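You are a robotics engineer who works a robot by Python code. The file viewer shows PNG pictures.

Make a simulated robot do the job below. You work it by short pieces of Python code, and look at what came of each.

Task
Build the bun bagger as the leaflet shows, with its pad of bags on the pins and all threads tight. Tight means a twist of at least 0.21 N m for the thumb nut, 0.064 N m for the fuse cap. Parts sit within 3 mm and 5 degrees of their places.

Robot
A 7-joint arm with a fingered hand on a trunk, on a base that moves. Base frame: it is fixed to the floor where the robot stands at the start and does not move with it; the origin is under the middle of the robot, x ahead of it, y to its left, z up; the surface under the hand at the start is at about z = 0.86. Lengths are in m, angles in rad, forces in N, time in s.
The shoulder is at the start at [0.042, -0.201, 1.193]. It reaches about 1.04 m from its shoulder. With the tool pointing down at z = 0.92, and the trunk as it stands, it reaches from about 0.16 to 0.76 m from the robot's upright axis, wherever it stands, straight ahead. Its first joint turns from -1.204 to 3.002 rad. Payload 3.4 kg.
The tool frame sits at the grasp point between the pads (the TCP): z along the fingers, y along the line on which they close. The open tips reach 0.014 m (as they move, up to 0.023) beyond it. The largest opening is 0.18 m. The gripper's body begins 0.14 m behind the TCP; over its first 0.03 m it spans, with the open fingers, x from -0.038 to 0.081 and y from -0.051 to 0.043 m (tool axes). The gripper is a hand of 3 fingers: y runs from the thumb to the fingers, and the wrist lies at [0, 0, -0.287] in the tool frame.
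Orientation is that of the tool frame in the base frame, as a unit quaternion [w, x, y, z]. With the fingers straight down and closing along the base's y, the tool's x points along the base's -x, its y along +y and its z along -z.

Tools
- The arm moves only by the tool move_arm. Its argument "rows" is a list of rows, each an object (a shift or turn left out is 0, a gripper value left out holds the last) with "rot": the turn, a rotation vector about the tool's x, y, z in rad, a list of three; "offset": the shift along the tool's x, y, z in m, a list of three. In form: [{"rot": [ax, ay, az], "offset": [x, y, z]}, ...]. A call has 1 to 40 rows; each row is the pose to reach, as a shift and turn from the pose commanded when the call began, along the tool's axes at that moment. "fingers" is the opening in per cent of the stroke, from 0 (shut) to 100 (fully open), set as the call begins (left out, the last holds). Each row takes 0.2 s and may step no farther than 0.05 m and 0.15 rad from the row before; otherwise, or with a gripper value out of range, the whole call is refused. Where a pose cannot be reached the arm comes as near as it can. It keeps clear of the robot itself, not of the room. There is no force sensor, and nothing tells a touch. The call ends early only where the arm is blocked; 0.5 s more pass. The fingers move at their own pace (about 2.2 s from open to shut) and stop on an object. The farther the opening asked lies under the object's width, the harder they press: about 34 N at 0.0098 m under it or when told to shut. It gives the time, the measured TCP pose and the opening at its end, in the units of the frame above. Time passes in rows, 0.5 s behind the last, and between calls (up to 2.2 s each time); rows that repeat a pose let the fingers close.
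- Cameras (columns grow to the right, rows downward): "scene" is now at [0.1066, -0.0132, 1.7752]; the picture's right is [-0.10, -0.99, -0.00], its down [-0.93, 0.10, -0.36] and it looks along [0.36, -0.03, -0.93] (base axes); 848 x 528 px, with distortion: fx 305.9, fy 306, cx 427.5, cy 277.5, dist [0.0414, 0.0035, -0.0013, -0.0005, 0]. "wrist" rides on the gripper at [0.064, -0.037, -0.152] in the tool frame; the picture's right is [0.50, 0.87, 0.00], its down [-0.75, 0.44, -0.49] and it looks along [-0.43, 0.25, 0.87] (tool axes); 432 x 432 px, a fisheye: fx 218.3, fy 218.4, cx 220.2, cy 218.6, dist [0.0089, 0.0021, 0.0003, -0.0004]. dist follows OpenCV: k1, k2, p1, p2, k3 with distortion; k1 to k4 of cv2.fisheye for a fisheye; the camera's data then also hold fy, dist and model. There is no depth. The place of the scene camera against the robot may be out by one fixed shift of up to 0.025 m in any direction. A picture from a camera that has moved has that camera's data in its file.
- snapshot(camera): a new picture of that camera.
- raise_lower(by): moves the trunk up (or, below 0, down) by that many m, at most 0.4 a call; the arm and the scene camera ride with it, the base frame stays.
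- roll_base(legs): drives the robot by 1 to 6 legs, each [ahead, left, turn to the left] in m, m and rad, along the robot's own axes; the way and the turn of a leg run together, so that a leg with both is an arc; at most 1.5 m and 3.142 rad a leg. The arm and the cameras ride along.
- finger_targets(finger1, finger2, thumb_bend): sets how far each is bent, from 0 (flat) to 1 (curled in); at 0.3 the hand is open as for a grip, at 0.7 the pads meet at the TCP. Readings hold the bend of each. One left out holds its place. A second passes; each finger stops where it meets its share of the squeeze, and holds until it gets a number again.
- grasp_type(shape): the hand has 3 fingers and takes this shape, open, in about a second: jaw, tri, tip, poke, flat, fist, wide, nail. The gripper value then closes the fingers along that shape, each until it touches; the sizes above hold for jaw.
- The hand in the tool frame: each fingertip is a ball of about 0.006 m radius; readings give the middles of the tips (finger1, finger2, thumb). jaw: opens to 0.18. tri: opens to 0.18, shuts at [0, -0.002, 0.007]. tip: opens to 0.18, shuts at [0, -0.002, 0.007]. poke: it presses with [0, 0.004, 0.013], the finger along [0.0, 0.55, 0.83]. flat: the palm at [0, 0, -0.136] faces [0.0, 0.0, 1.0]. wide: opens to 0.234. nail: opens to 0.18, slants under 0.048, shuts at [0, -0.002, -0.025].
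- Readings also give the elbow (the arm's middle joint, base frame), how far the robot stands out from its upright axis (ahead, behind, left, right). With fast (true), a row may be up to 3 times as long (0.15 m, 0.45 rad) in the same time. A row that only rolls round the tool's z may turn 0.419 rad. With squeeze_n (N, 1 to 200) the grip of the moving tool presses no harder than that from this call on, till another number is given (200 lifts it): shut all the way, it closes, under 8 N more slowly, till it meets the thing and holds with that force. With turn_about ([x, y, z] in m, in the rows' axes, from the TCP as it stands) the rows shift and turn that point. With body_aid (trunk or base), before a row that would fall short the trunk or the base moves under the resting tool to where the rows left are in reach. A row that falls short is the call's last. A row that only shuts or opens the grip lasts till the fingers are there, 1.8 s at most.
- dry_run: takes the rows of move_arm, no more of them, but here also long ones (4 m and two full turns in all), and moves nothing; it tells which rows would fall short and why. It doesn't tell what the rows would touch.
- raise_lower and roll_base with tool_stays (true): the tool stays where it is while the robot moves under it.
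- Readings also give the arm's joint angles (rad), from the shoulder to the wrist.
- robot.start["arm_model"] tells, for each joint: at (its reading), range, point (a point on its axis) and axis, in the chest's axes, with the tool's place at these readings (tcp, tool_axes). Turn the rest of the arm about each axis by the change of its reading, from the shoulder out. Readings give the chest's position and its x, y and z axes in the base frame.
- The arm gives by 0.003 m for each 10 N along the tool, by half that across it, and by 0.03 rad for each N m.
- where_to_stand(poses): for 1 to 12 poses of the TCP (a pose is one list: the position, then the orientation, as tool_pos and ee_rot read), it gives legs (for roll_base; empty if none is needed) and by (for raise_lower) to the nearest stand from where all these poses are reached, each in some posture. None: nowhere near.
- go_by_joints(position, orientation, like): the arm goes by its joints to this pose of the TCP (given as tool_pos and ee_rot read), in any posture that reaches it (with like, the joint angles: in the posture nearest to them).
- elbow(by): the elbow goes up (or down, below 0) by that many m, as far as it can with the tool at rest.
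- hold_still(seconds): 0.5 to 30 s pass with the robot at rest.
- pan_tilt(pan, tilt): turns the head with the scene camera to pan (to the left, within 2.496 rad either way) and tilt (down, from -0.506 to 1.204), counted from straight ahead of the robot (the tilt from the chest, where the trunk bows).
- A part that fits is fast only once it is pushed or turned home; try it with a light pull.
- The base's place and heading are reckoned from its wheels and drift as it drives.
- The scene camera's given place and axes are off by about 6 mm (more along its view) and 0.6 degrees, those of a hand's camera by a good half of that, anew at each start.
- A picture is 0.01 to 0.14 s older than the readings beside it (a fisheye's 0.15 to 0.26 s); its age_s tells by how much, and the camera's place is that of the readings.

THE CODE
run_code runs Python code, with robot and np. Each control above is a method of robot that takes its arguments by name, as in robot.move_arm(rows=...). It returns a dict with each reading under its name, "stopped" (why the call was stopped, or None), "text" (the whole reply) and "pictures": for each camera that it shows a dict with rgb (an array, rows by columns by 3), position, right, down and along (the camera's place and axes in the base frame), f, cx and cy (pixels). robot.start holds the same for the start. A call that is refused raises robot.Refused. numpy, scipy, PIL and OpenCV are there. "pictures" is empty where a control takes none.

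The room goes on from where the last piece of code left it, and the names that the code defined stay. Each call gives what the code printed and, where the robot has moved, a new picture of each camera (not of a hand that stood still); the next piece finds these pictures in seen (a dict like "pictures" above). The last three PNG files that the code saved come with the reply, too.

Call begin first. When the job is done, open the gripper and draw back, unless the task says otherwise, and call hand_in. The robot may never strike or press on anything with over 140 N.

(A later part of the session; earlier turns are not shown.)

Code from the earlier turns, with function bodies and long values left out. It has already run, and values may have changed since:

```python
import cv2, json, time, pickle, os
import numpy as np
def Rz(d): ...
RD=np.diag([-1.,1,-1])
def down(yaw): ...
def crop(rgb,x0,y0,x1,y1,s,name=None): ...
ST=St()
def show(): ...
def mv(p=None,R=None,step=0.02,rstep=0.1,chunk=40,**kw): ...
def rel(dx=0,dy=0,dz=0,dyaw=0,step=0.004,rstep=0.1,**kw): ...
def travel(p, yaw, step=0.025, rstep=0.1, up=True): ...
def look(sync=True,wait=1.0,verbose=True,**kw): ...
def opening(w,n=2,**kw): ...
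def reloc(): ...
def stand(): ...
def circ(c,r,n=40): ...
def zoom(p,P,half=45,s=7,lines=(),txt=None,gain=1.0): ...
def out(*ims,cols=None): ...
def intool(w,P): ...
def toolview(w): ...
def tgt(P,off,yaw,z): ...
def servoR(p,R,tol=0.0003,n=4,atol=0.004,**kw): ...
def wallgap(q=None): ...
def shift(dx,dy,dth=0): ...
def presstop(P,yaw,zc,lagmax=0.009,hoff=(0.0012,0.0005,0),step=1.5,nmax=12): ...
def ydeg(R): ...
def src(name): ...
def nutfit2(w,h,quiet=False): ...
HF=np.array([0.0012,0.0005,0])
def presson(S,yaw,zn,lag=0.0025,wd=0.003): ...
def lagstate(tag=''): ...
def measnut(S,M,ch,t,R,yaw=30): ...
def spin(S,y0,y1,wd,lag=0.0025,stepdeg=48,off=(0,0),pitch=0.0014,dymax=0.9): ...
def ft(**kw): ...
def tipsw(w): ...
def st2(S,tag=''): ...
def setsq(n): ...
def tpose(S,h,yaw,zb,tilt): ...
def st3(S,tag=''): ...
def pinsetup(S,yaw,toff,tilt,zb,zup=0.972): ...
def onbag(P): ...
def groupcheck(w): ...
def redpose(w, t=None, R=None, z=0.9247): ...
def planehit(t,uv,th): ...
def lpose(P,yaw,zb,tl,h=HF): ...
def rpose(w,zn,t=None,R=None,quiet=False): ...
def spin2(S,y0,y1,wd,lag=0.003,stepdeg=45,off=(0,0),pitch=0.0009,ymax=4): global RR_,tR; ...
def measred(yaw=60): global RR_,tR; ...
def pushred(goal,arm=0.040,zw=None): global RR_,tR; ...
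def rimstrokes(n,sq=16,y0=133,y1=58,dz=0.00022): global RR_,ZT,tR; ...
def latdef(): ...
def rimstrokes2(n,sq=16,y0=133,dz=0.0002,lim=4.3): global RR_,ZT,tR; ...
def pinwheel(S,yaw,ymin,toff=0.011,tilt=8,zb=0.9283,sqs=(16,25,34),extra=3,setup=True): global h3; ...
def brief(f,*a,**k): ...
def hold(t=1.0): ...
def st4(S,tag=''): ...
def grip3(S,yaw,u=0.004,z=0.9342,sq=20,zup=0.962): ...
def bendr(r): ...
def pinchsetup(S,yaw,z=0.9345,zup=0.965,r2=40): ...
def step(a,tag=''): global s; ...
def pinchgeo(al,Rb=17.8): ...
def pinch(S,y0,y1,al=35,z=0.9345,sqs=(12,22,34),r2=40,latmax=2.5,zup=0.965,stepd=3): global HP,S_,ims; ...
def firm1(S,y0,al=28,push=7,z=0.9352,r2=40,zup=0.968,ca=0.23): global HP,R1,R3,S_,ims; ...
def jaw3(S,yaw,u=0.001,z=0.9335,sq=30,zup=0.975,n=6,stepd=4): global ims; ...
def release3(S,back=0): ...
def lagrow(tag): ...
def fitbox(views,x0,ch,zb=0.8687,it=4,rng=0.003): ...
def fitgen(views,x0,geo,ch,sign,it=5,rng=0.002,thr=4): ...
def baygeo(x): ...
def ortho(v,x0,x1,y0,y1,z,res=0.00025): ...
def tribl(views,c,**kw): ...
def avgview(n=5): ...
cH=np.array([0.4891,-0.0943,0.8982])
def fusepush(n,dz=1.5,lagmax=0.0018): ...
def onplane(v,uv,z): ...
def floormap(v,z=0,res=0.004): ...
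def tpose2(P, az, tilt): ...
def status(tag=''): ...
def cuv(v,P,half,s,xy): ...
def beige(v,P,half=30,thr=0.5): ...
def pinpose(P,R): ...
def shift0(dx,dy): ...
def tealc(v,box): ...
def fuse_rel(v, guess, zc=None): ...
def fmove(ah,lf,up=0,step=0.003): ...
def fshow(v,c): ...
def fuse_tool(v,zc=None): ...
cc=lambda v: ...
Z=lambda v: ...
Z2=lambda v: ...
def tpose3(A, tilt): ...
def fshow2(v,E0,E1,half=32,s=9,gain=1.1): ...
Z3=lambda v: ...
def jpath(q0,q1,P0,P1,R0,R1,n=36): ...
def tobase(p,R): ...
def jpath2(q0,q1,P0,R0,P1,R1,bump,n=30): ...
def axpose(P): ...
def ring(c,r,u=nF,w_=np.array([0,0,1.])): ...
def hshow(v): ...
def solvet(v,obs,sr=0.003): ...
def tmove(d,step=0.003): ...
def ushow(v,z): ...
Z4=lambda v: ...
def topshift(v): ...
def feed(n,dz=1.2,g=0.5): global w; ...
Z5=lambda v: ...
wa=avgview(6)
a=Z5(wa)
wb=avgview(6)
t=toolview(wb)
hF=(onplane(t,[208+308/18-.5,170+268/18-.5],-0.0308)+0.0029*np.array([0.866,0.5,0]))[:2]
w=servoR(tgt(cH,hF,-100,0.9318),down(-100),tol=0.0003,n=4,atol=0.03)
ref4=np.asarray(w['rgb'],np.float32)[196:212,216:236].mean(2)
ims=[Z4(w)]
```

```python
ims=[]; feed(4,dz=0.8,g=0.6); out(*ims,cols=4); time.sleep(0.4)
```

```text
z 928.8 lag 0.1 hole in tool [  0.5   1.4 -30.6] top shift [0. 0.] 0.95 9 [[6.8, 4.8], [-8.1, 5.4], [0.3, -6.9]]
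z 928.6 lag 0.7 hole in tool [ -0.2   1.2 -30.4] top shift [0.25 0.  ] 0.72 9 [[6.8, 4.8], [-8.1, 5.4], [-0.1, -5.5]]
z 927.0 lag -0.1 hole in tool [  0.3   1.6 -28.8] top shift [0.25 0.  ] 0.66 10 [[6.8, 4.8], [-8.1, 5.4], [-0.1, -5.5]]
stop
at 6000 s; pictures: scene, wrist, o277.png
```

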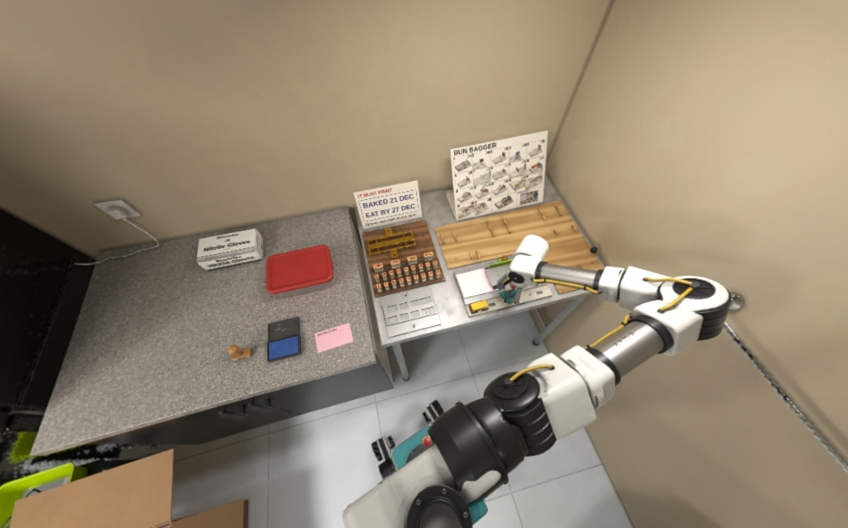

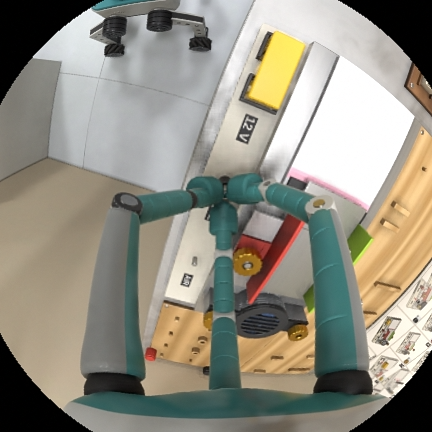

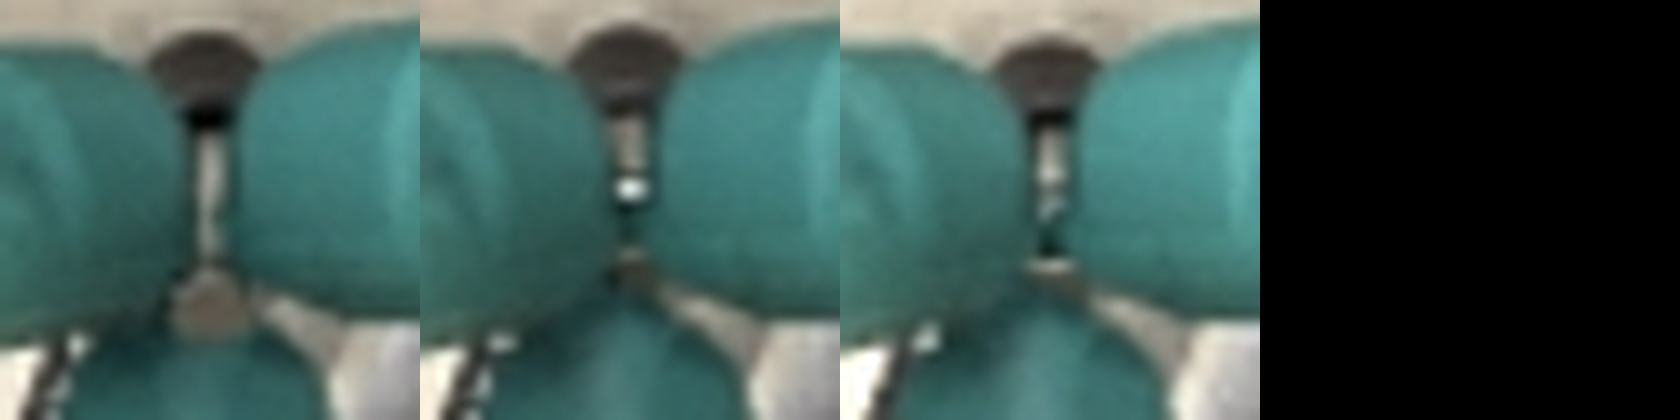

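```python
wa=avgview(6); t=toolview(wa); Ht=RD@intool(wa,cH); print(Ht*1000)
L=[circ(Ht,0.0068),circ(Ht+[0,0,0.006],0.0031),circ(Ht+[0,0,0.016],0.0031)]
out(zoom(t,[0,0,-0.02],half=26,s=15,gain=1.8),zoom(t,[0,0,-0.02],half=26,s=15,gain=1.8,lines=L)); time.sleep(0.4)
```

```text
[  0.311    1.6095 -28.7929]
at 6001 s; pictures: scene, wrist, o278.png
```

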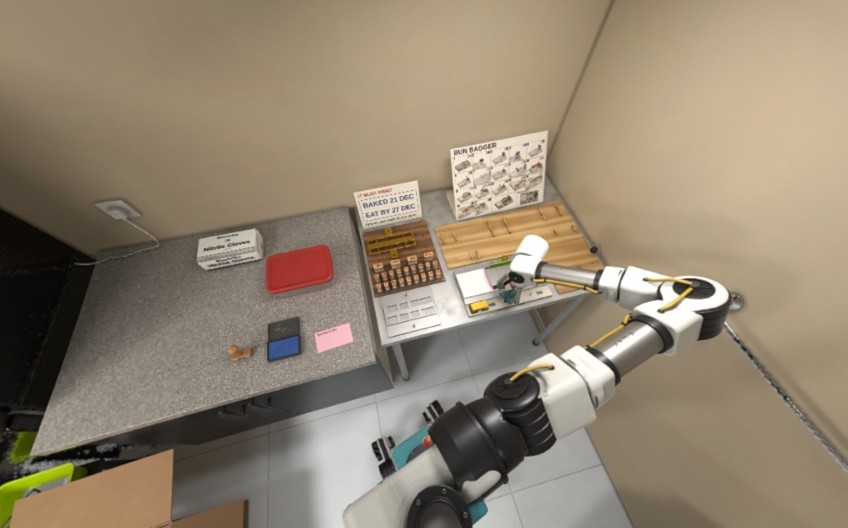

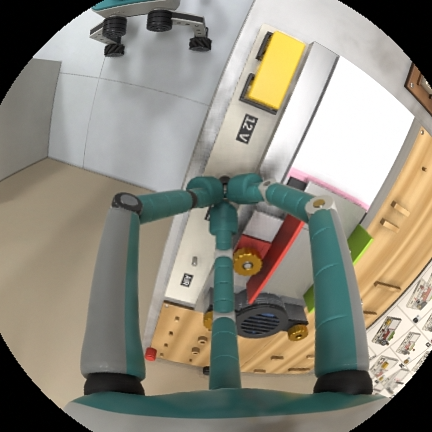

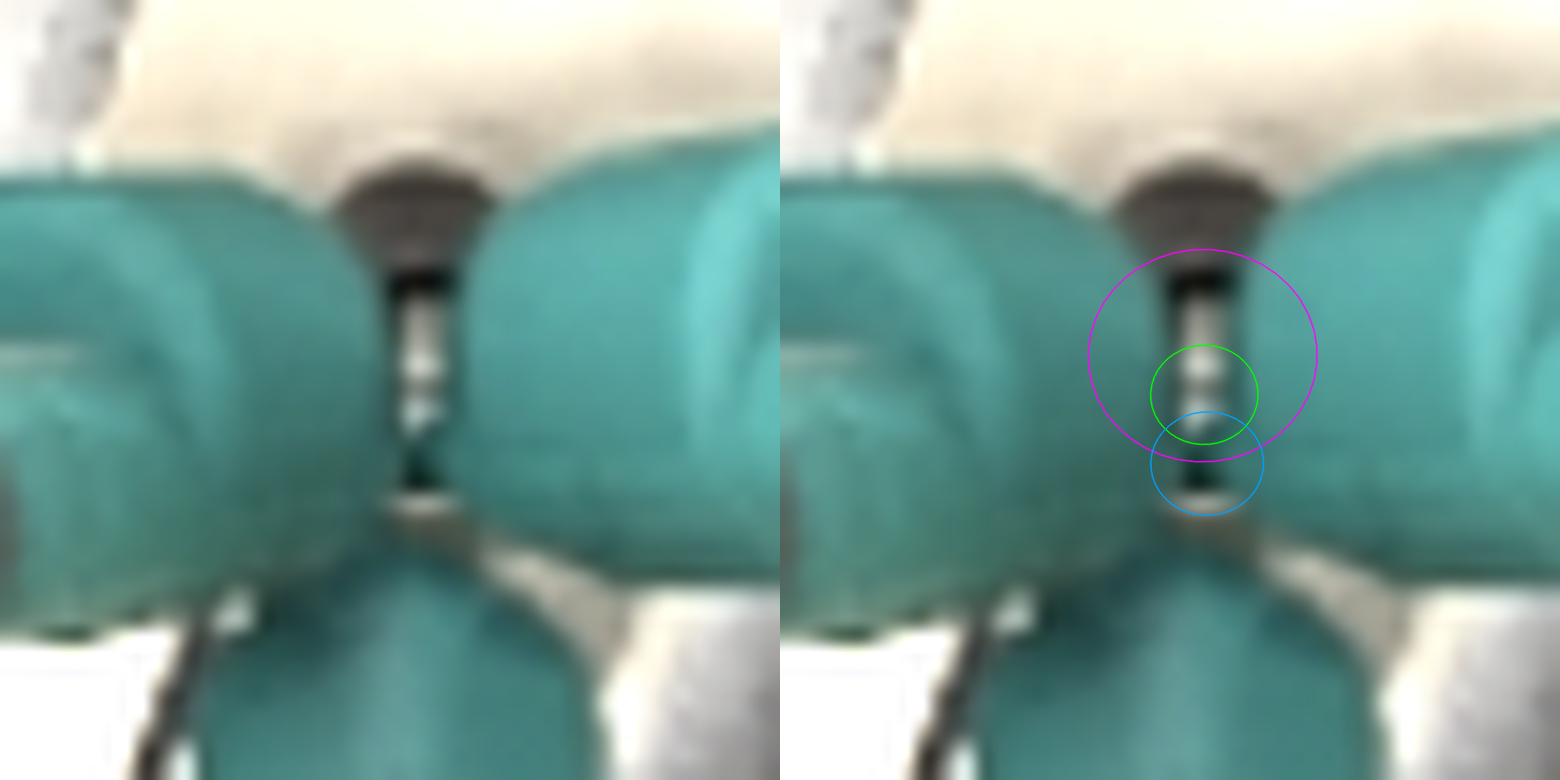

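```python
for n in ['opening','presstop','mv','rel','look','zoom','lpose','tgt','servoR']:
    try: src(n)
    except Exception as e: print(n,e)
status()
```

```text
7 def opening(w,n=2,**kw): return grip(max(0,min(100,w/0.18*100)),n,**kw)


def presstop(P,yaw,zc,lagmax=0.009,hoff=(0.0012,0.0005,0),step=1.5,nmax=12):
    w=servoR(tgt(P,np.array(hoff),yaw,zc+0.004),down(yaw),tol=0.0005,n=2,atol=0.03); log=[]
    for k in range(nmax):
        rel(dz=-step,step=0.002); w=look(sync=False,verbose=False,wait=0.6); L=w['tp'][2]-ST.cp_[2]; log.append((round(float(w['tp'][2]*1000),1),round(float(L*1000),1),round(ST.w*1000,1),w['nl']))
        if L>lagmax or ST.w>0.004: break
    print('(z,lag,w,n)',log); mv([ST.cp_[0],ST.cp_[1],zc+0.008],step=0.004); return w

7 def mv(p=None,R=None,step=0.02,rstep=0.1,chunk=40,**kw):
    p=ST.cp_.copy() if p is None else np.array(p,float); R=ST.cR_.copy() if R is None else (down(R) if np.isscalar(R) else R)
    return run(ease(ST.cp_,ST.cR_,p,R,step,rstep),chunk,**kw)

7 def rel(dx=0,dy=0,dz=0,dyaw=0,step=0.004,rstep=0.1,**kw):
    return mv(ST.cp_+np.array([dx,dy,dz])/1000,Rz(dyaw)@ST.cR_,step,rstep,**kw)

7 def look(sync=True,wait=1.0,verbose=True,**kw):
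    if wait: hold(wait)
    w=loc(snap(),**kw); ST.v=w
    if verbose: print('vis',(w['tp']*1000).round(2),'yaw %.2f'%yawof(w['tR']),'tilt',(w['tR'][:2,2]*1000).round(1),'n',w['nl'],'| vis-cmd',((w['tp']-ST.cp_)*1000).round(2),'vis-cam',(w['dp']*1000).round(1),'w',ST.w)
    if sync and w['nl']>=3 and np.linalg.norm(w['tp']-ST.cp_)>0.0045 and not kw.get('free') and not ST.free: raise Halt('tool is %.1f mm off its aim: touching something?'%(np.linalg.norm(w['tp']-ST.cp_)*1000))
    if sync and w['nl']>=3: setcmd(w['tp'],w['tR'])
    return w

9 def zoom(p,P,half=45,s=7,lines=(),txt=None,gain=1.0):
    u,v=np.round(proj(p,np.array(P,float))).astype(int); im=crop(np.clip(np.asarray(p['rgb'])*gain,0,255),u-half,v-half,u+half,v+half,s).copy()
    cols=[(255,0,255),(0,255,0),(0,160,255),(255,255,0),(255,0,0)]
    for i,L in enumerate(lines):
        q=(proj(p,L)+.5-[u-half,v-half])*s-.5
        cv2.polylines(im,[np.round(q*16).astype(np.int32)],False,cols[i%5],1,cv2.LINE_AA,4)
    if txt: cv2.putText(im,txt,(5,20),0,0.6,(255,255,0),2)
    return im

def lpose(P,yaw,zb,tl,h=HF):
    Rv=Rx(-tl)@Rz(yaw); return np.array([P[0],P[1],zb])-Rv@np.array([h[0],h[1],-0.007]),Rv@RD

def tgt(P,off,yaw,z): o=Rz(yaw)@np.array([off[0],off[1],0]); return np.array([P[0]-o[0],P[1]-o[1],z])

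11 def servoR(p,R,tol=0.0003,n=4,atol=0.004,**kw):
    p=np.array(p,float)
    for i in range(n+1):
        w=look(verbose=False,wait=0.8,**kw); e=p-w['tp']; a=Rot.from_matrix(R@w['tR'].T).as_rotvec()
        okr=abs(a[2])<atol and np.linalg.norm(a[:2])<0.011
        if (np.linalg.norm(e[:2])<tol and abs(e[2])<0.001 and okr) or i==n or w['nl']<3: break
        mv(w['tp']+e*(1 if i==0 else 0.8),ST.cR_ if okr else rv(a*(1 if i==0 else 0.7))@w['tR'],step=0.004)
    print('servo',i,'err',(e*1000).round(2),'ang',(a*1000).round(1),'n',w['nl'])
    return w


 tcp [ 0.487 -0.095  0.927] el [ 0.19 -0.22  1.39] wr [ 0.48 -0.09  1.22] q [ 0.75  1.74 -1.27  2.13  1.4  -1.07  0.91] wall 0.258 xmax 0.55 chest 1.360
at 6001 s; pictures: none, as the robot has not moved
```

```python
print(ST.cp_*1000,ST.yaw)
opening(0.03,n=3)
w0=look(sync=False)
rel(dz=15,step=0.004)
w1=look(sync=False)
out(zoom(w0,cH+[0,0,0.006],45,8,gain=1.3),zoom(w1,cH+[0,0,0.006],45,8,gain=1.3),cols=2); time.sleep(0.5)
```

```text
[487.808  -92.9207 927.0624] -100
vis [487.53 -93.78 927.03] yaw -100.11 tilt [0.4 1.9] n 9 | vis-cmd [-0.28 -0.86 -0.03] vis-cam [-1.1 -1.  -1.1] w 0.029
vis [487.99 -93.84 942.62] yaw -100.10 tilt [0.7 2.7] n 9 | vis-cmd [ 0.18 -0.92  0.56] vis-cam [-0.6 -0.8 -1.8] w 0.029
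at 6005 s; pictures: scene, wrist, o279.png
```

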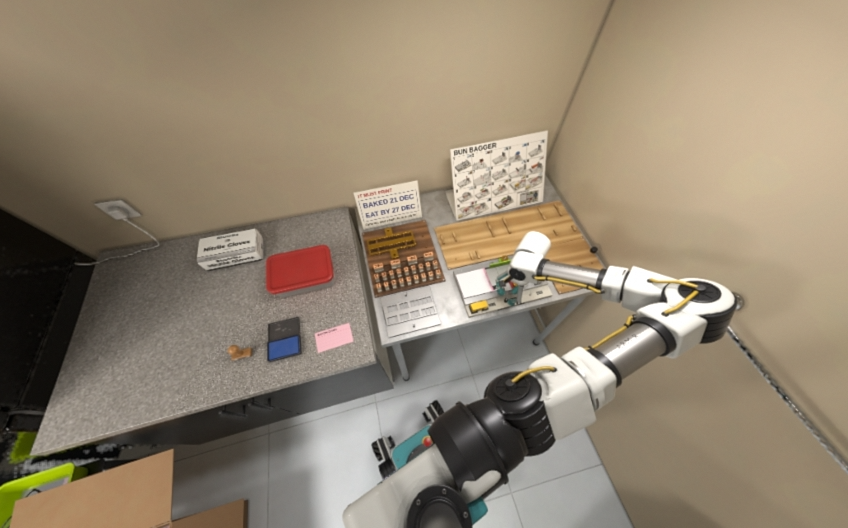

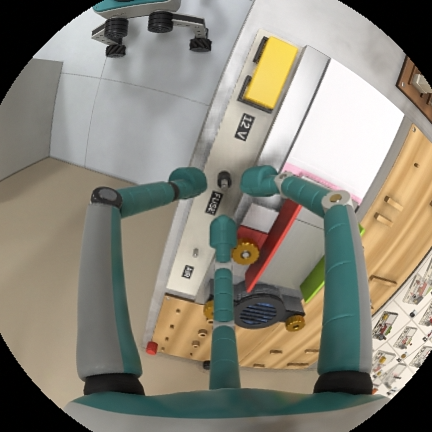

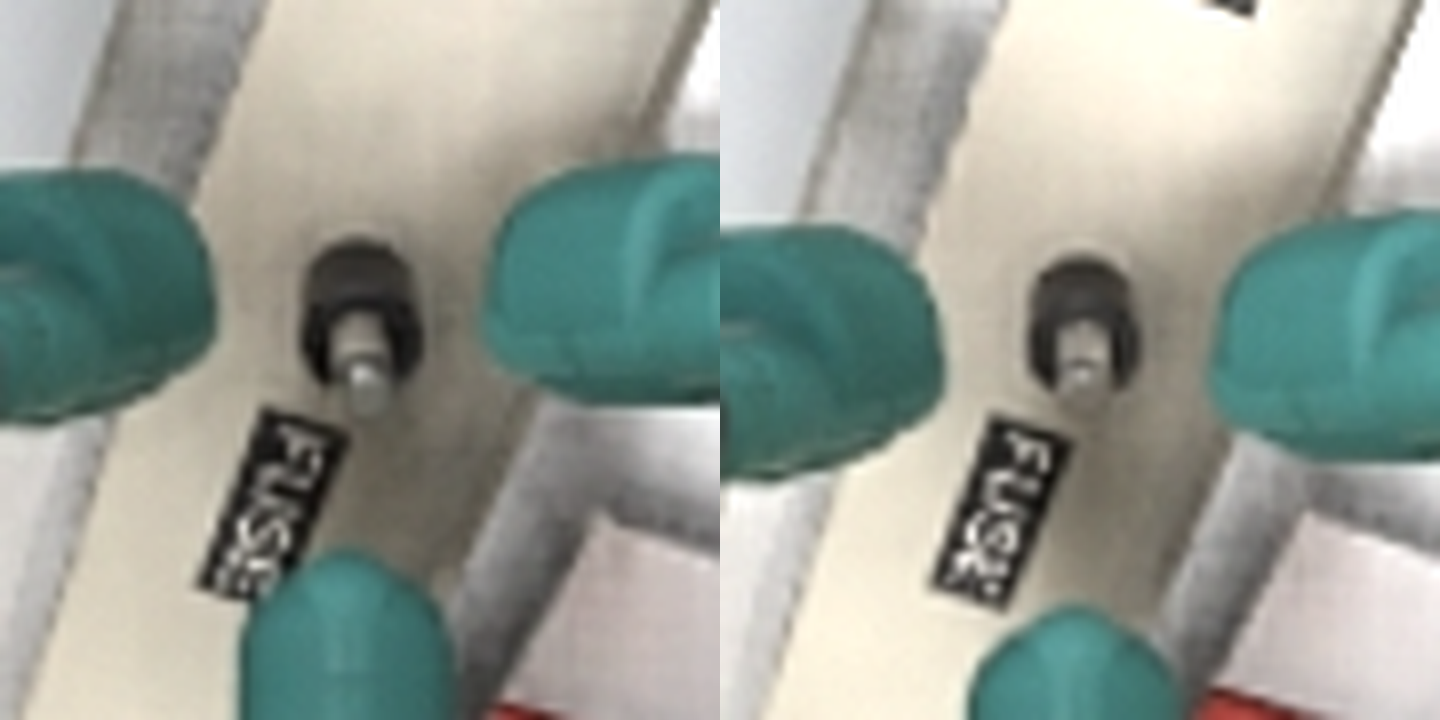

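View /workdir/panel15.png

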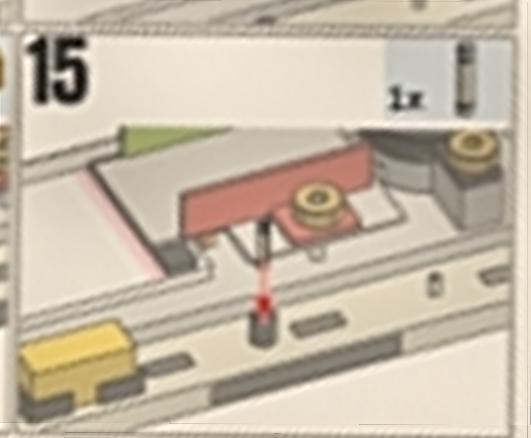

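View /workdir/panel16.png

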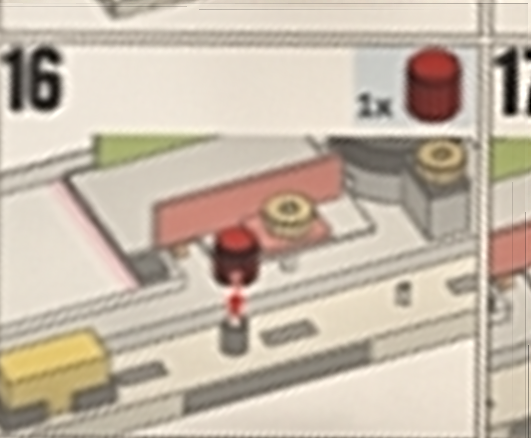

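View /workdir/panel17.png

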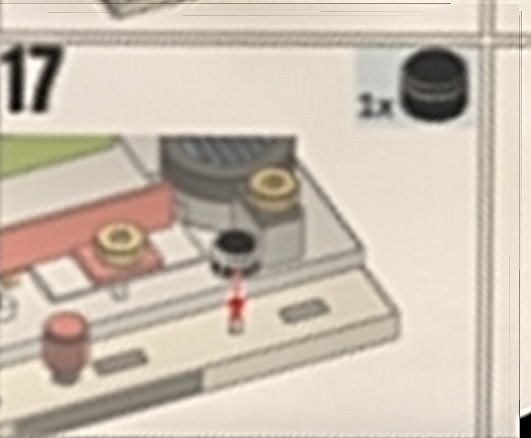

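```python
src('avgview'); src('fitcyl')
opening(0.06,n=1)
rel(dz=25,step=0.008)
FV=[]
for P,yw in [((0.488,-0.045,0.968),-100),((0.445,-0.094,0.962),-50),((0.488,-0.13,0.968),20)]:
    mv(P,yw,step=0.012)
    v=avgview(4); FV.append(v); print(v['nl'],v['tp']*1000)
def vline(c,z0,z1,r): return [circ([c[0],c[1],z0],r),circ([c[0],c[1],z1],r)]
out(*[zoom(v,cH+[0,0,0.004],24,14,gain=1.3,lines=[circ(cH,0.0068),circ(cH+[0,0,0.0145],0.0032)]) for v in FV],cols=3); time.sleep(0.5)
```

```text
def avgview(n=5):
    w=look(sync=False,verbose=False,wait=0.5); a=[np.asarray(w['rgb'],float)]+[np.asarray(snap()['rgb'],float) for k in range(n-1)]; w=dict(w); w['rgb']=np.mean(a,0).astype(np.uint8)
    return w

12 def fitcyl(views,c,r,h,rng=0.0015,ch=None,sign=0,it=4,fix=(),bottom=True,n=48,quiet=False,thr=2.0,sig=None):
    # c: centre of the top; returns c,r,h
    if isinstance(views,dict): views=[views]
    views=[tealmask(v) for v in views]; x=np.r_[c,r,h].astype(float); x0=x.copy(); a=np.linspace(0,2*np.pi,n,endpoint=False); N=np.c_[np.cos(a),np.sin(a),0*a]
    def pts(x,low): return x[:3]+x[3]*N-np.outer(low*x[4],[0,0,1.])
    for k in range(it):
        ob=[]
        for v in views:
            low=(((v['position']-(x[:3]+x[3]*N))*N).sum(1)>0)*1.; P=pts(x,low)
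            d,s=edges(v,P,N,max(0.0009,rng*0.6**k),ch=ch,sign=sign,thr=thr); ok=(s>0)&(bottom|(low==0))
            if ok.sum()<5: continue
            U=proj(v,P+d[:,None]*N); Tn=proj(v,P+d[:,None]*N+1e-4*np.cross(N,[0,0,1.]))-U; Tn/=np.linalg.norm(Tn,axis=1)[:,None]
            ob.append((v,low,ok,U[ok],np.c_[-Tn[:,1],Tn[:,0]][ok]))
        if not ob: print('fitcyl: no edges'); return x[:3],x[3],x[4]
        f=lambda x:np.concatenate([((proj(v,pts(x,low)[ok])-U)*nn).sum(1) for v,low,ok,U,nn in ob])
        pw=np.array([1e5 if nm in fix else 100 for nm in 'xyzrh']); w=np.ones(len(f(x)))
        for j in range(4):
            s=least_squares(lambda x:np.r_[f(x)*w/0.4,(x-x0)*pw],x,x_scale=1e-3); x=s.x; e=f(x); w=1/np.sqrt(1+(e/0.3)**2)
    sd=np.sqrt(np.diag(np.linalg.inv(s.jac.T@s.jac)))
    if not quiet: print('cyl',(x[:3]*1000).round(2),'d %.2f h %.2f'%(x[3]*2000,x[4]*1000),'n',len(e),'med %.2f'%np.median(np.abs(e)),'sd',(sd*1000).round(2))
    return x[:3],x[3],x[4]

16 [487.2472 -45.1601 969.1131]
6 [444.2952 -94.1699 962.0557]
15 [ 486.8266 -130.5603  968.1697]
at 6016 s; pictures: scene, wrist
```

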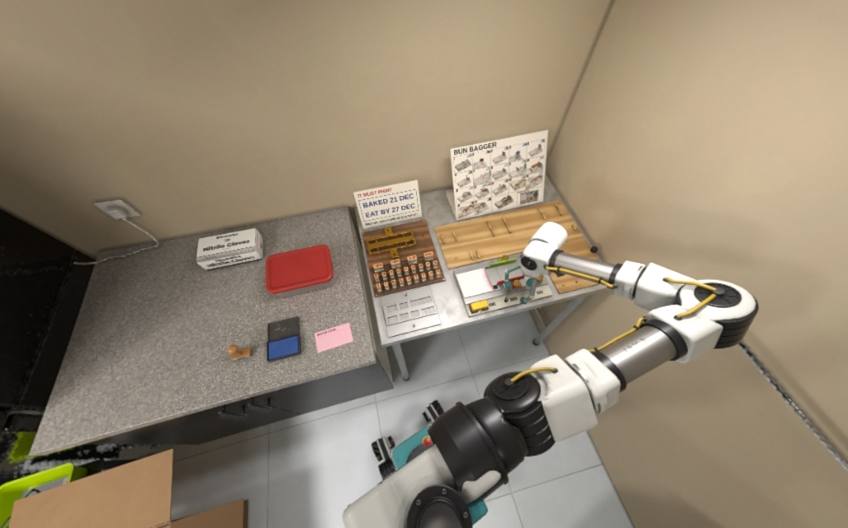

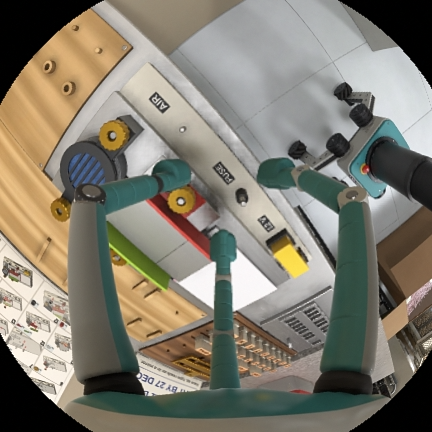

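```python
out(*[zoom(v,cH+[0,0,0.004],18,14,gain=1.3,lines=[circ(cH,0.0068),circ(cH+[0,0,0.0145],0.0032)]) for v in FV],*[zoom(v,cH+[0,0,0.004],18,14,gain=1.3) for v in FV],cols=3); time.sleep(1.0)
```

```text
at 6016 s; pictures: o281.png
```

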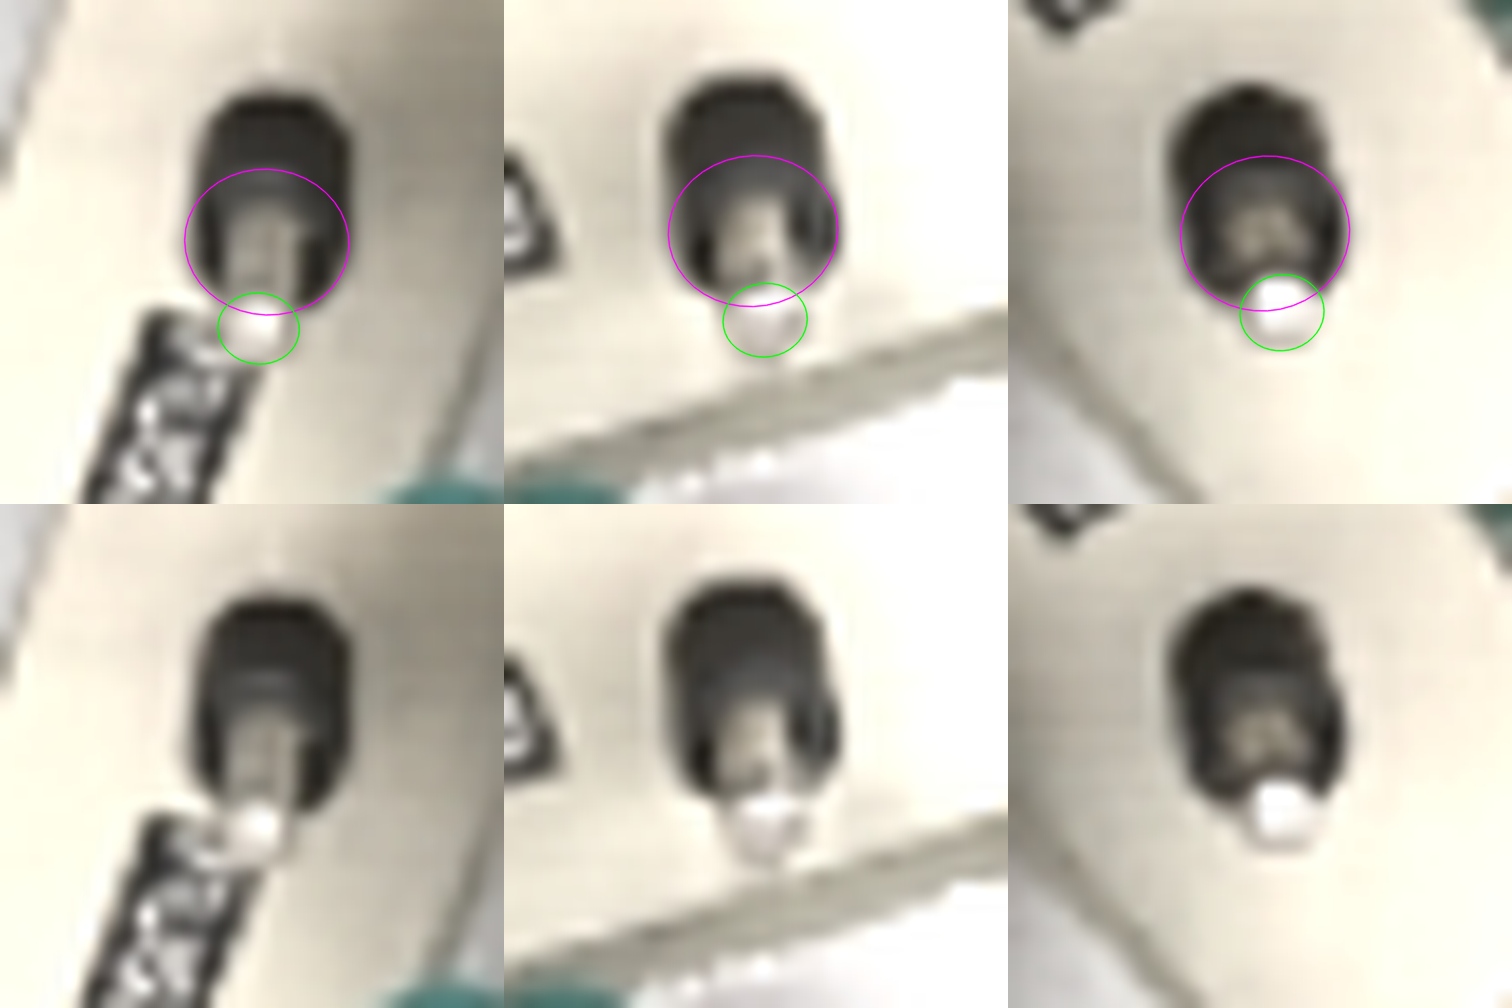

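```python
mv((0.488,-0.094,0.968),-100,step=0.012)
opening(0.0,n=2,squeeze_n=30); print(ST.w)
mv((0.488,-0.094,0.940),-100,step=0.006)
w=presstop(cH[:2],-100,0.9127+0.0135,lagmax=0.004,step=1.2,nmax=12)
w2=avgview(3)
out(zoom(w,cH+[0,0,0.006],45,8,gain=1.3),zoom(w2,cH+[0,0,0.006],45,8,gain=1.3),cols=2); time.sleep(1)
```

```text
0.0001
servo 1 err [ 0.1  -0.16 -0.69] ang [-3.  -0.8 -2.5] n 9
(z,lag,w,n) [(929.8, 0.2, 0.1, 8), (929.2, 0.7, 0.1, 9), (928.8, 1.5, 0.1, 9), (927.3, 1.2, 0.1, 9), (925.8, 0.9, 0.1, 9), (924.2, 0.5, 0.1, 8), (923.5, 1.0, 0.1, 9), (922.3, 1.0, 0.1, 6), (921.8, 1.7, 0.1, 6), (921.4, 2.5, 0.1, 8), (919.7, 2.0, 0.1, 7), (919.6, 3.1, 0.1, 7)]
at 6061 s; pictures: scene, wrist, o282.png
```

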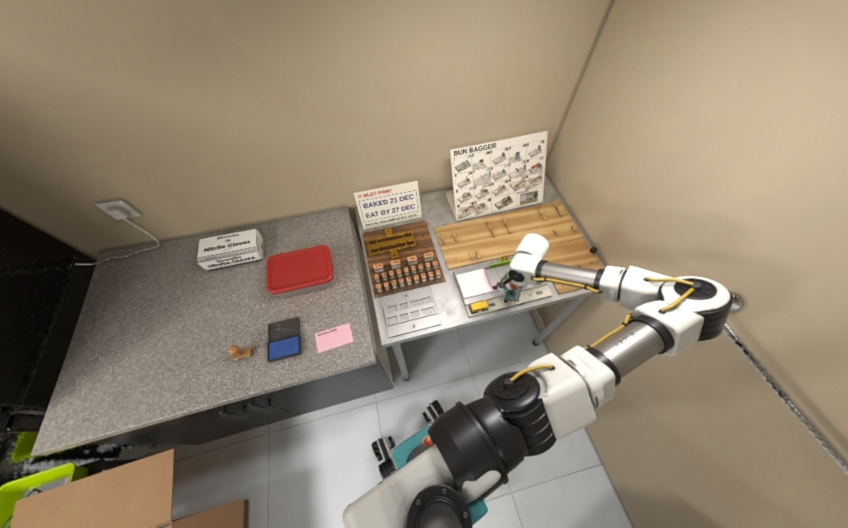

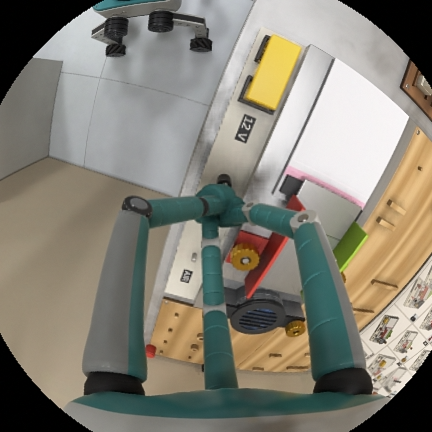

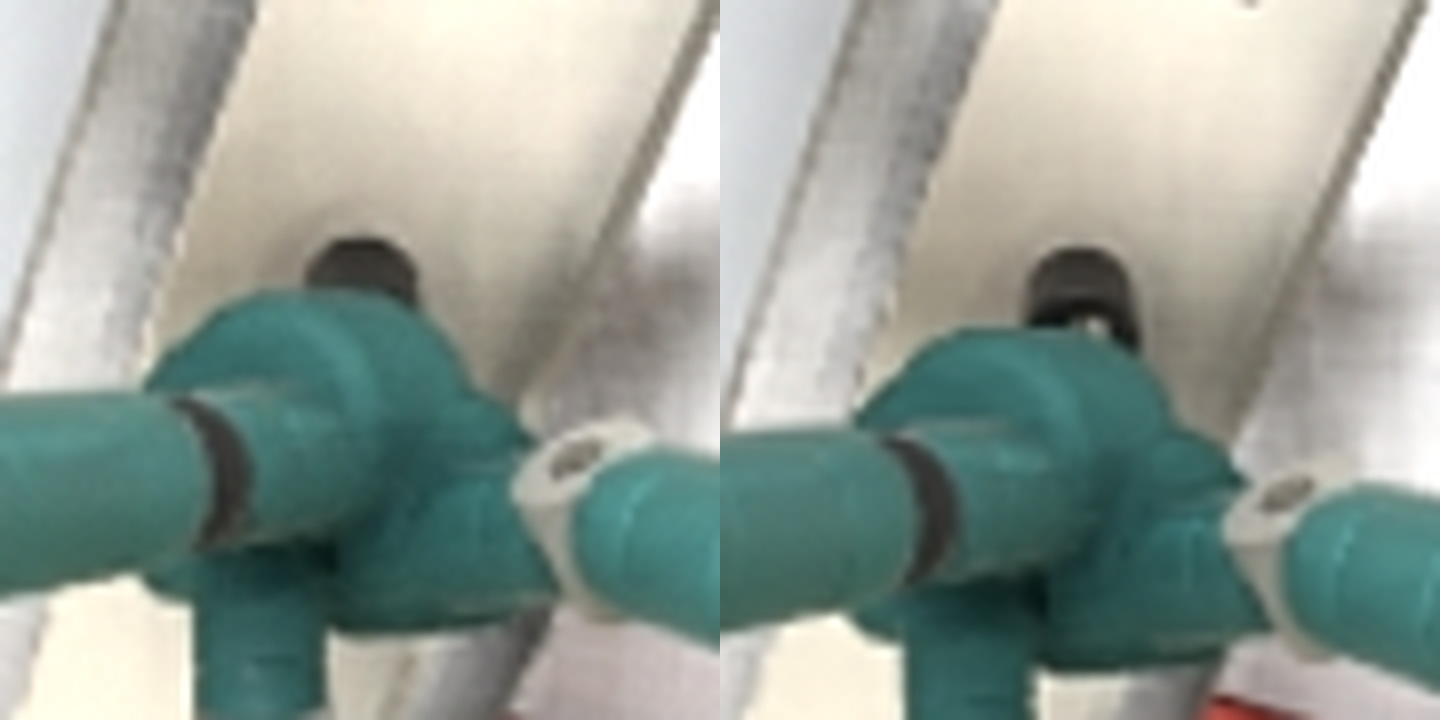

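```python
rel(dz=8)
opening(0.05,n=3)
FV2=[avgview(4)]
mv((0.488,-0.094,0.965),-100,step=0.01)
for P,yw in [((0.488,-0.045,0.968),-100)]:
    mv(P,yw,step=0.012)
    v=avgview(4); FV2.append(v); print(v['nl'],v['tp']*1000)
out(*[zoom(v,cH+[0,0,0.004],18,14,gain=1.3,lines=[circ(cH,0.0068),circ(cH+[0,0,0.0145],0.0032),circ(cH+[0,0,0.008],0.0032)]) for v in FV2],*[zoom(v,cH+[0,0,0.004],18,14,gain=1.3) for v in FV2],cols=2); time.sleep(1.0)
```

```text
15 [488.9261 -46.1626 969.3644]
at 6069 s; pictures: scene, wrist, o283.png
```

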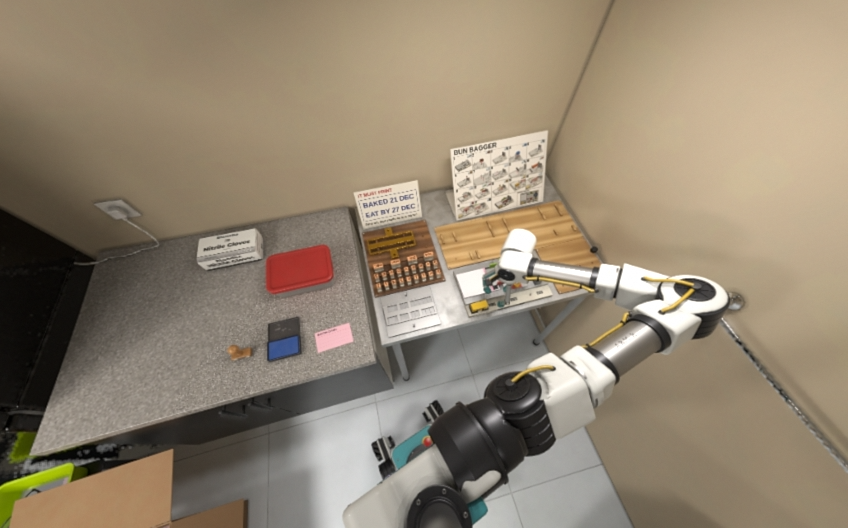

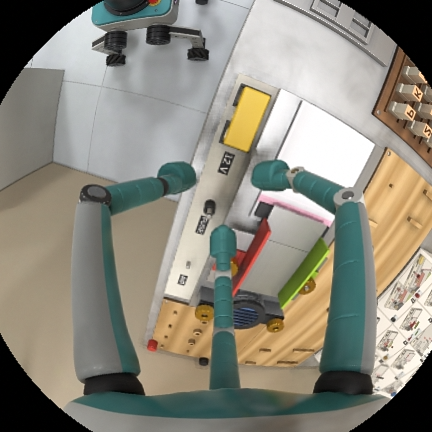

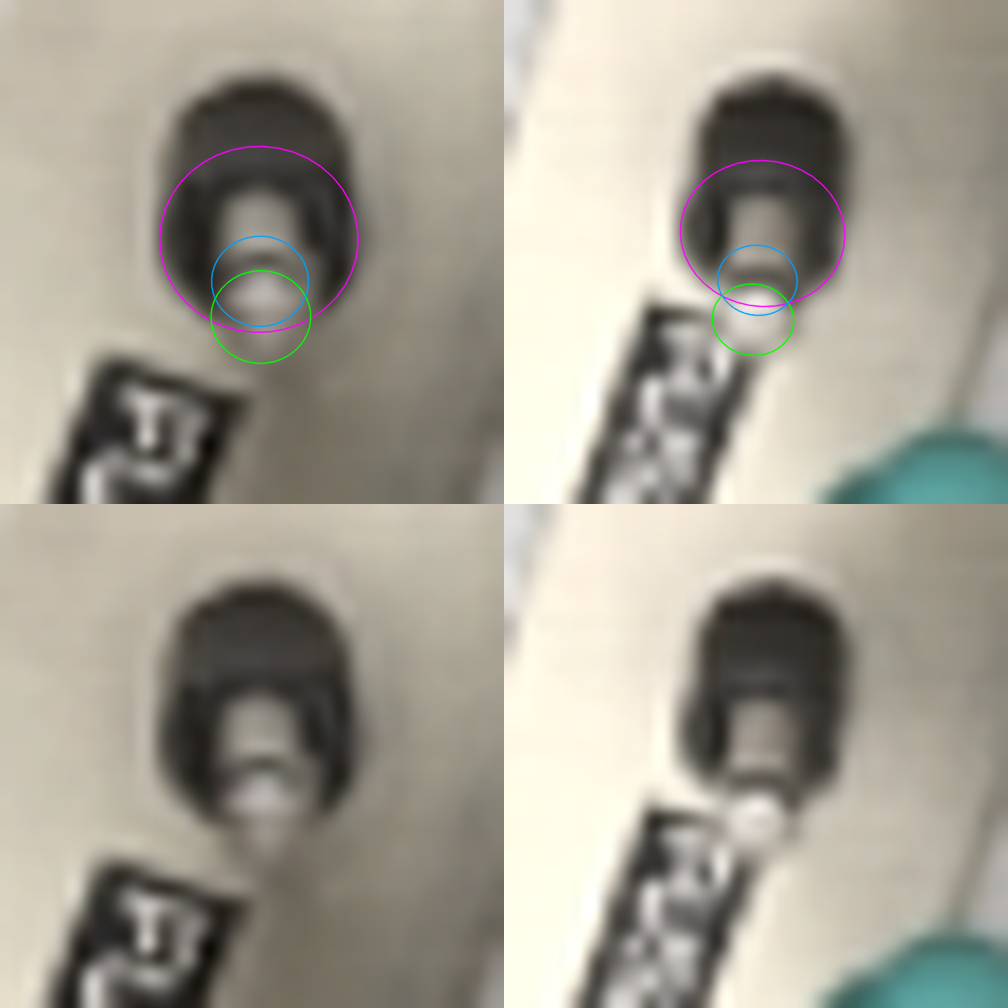

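```python
mv((0.488,-0.094,0.962),-100,step=0.012); ST.yaw=-100
opening(0.012,n=2,squeeze_n=30); hold(1); print((ST.tips*1000).round(1))
th=(RD@ST.tips[2])[:2]+np.array(HF[:2])-np.array([0,0.0]); print(th*1000)
mv(tgt(cH,th,-100,0.936),-100,step=0.006)
w=servoR(tgt(cH,th,-100,0.930),down(-100),tol=0.0004,n=3,atol=0.03); ims=[zoom(w,cH+[0,0,0.01],30,8,gain=1.3,lines=[circ(cH+[0,0,0.0145],0.0032)])]
log=[]
for k in range(9):
    rel(dz=-1.3,step=0.002); w=look(sync=False,verbose=False,wait=0.6); L=w['tp'][2]-ST.cp_[2]; log.append((round(float(w['tp'][2]*1000),1),round(float(L*1000),1),(ST.tips[2]*1000).round(1).tolist(),w['nl']))
    if k in(2,5): ims.append(zoom(w,cH+[0,0,0.01],30,8,gain=1.3))
    if L>0.005: break
for l in log: print(l)
ims.append(zoom(w,cH+[0,0,0.01],30,8,gain=1.3))
mv([ST.cp_[0],ST.cp_[1],0.94],step=0.004)
out(*ims,cols=2); time.sleep(1)
```

```text
[[ 11.2   5.8   6.4]
 [-10.1   5.7   6.8]
 [  0.3 -11.5   7.3]]
[  0.9 -11. ]
servo 2 err [ 0.04  0.35 -0.2 ] ang [ 4.1 -3.   5.6] n 10
(929.0, 0.1, [0.3, -11.5, 7.3], 11)
(927.5, -0.1, [0.3, -11.5, 7.3], 9)
(926.4, 0.1, [-0.6, -13.2, 7.3], 10)
(926.5, 1.5, [0.4, -12.3, 6.5], 10)
(925.8, 2.1, [-0.3, -13.3, 8.0], 9)
(926.0, 3.6, [-0.2, -11.1, 6.7], 9)
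(926.2, 5.1, [-0.2, -11.1, 6.7], 9)
at 6089 s; pictures: scene, wrist, o284.png
```

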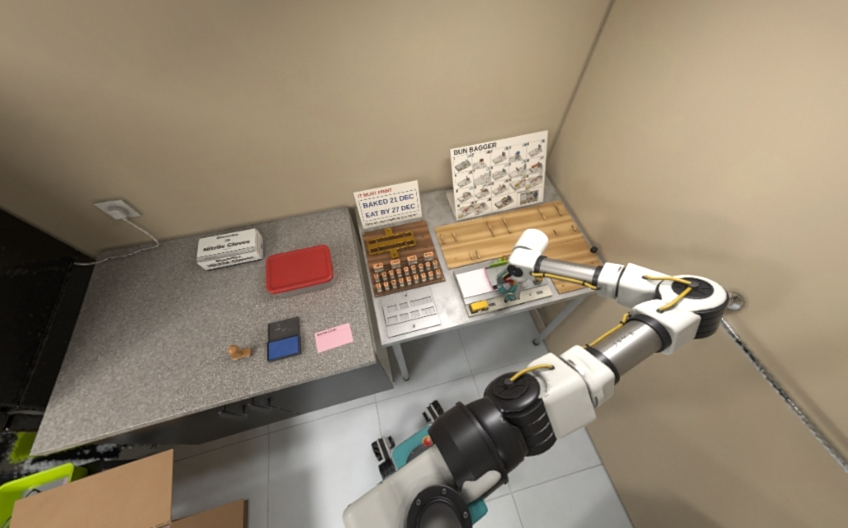

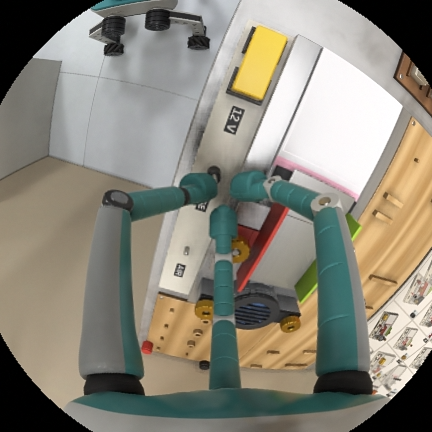

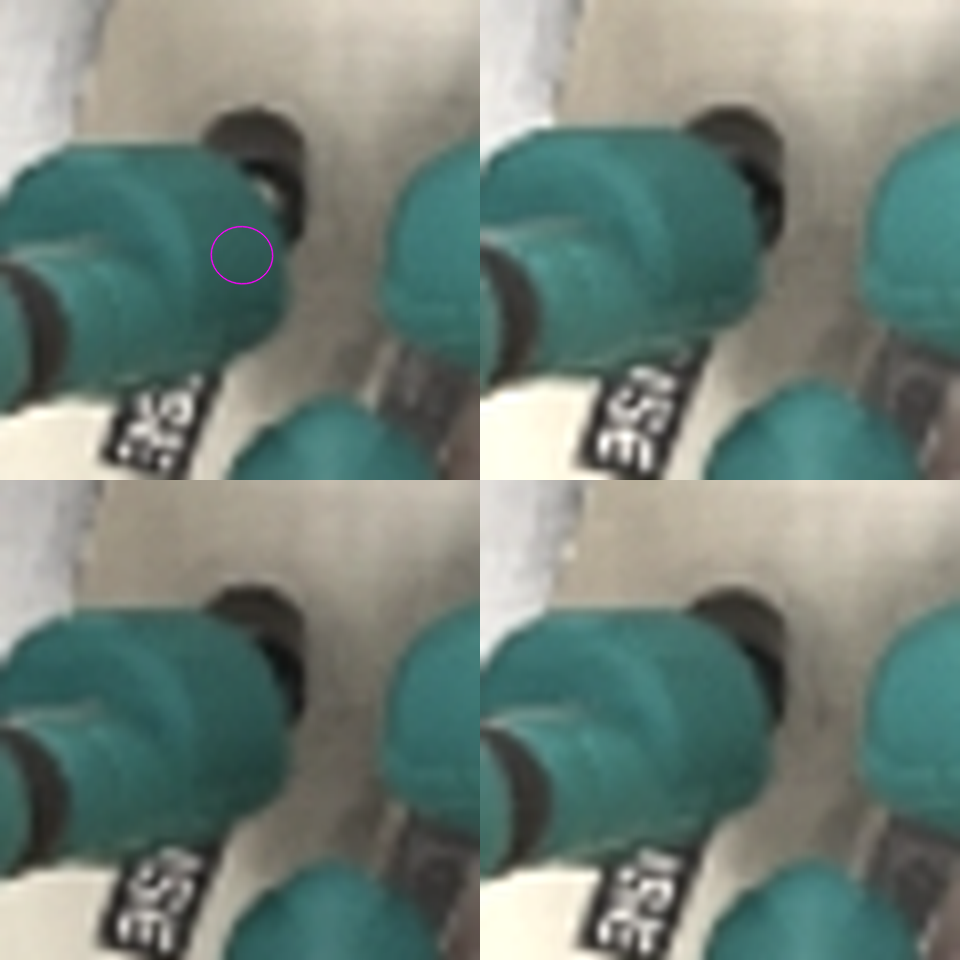

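```python
opening(0.04,n=1)
mv([ST.cp_[0],ST.cp_[1],1.0],step=0.012)
travel([0.54,-0.02,1.04],-60); status()
print(wallgap())
w=look(sync=False); FV3=avgview(3)
q=reloc(); stand()
```

```text
tcp [ 0.537 -0.021  1.039] el [ 0.22 -0.21  1.36] wr [ 0.54 -0.02  1.33] q [ 0.9   1.61 -1.    2.16  1.53 -1.48  0.32] wall 0.273 xmax 0.60 chest 1.361
(np.float64(0.27341960517416836), 'elbow')
vis [ 538.81  -18.73 1039.89] yaw -60.05 tilt [ 0.7 -0.4] n 11 | vis-cmd [-1.19  1.27 -0.11] vis-cam [-0.2 -1.1 -0. ] w 0.0397
loc n=11/13 med 0.14 dp [-0.54 -1.25 -0.32] dr [ 0.4 -2.3  1.1] tcp [ 538.38  -19.   1039.6 ]
rebase 0.066 [-0.54 -1.25 -0.32]
loc n=11/16 med 0.14 dp [0.07 0.02 0.05] dr [ 0.4 -1.9  0. ] tcp [ 538.45  -18.98 1039.65]
rebase 0.0 [0.07 0.02 0.05]
stand [0.024 0.338] 15.9 shoulder [0.1   0.149 1.36 ]
at 6095 s; pictures: scene, wrist
```

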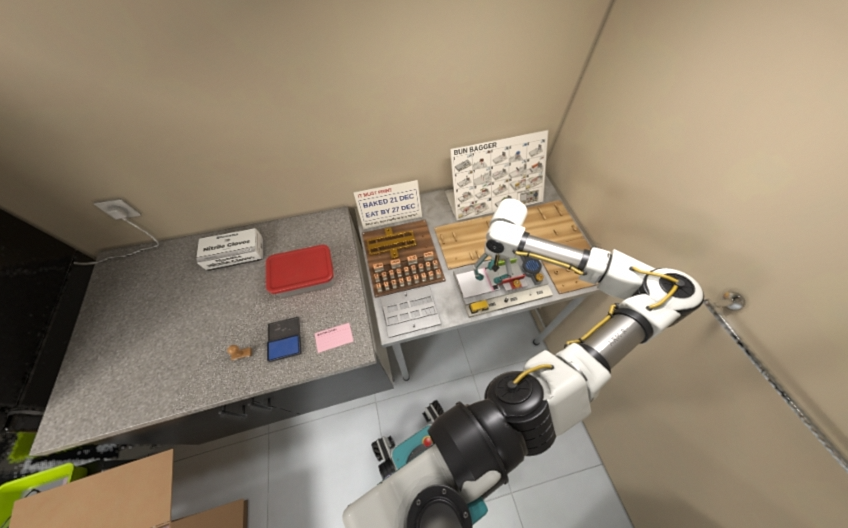

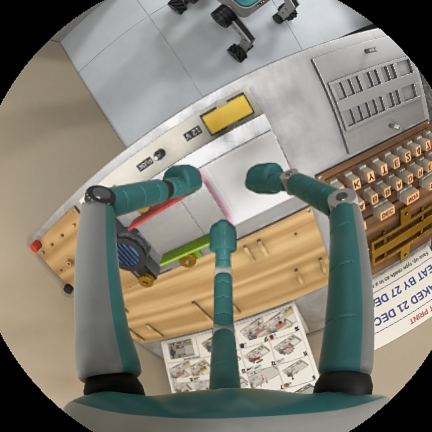

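```python
q=shift(0.033,-0.203); status(); print(wallgap())
```

```text
loc n=13/13 med 0.13 dp [ 1.01  3.59 -0.93] dr [-1.6 -0.4  5.3] tcp [ 572.22 -219.72 1039.35]
rebase 0.301 [ 1.01  3.59 -0.93]
loc n=13/14 med 0.14 dp [ 0.11 -0.19 -0.19] dr [-0.7  0.5 -0.4] tcp [ 572.32 -219.9  1039.16]
rebase -0.023 [ 0.11 -0.19 -0.19]
stand [0.057 0.14 ] 16.2 shoulder [ 0.132 -0.052  1.358]
 tcp [ 0.573 -0.221  1.038] el [ 0.26 -0.41  1.37] wr [ 0.57 -0.22  1.33] q [ 0.9   1.61 -1.    2.16  1.53 -1.48  0.32] wall 0.071 xmax 0.63 chest 1.358
(np.float64(0.07097478029259896), 'elbow')
at 6112 s; pictures: scene, wrist
```

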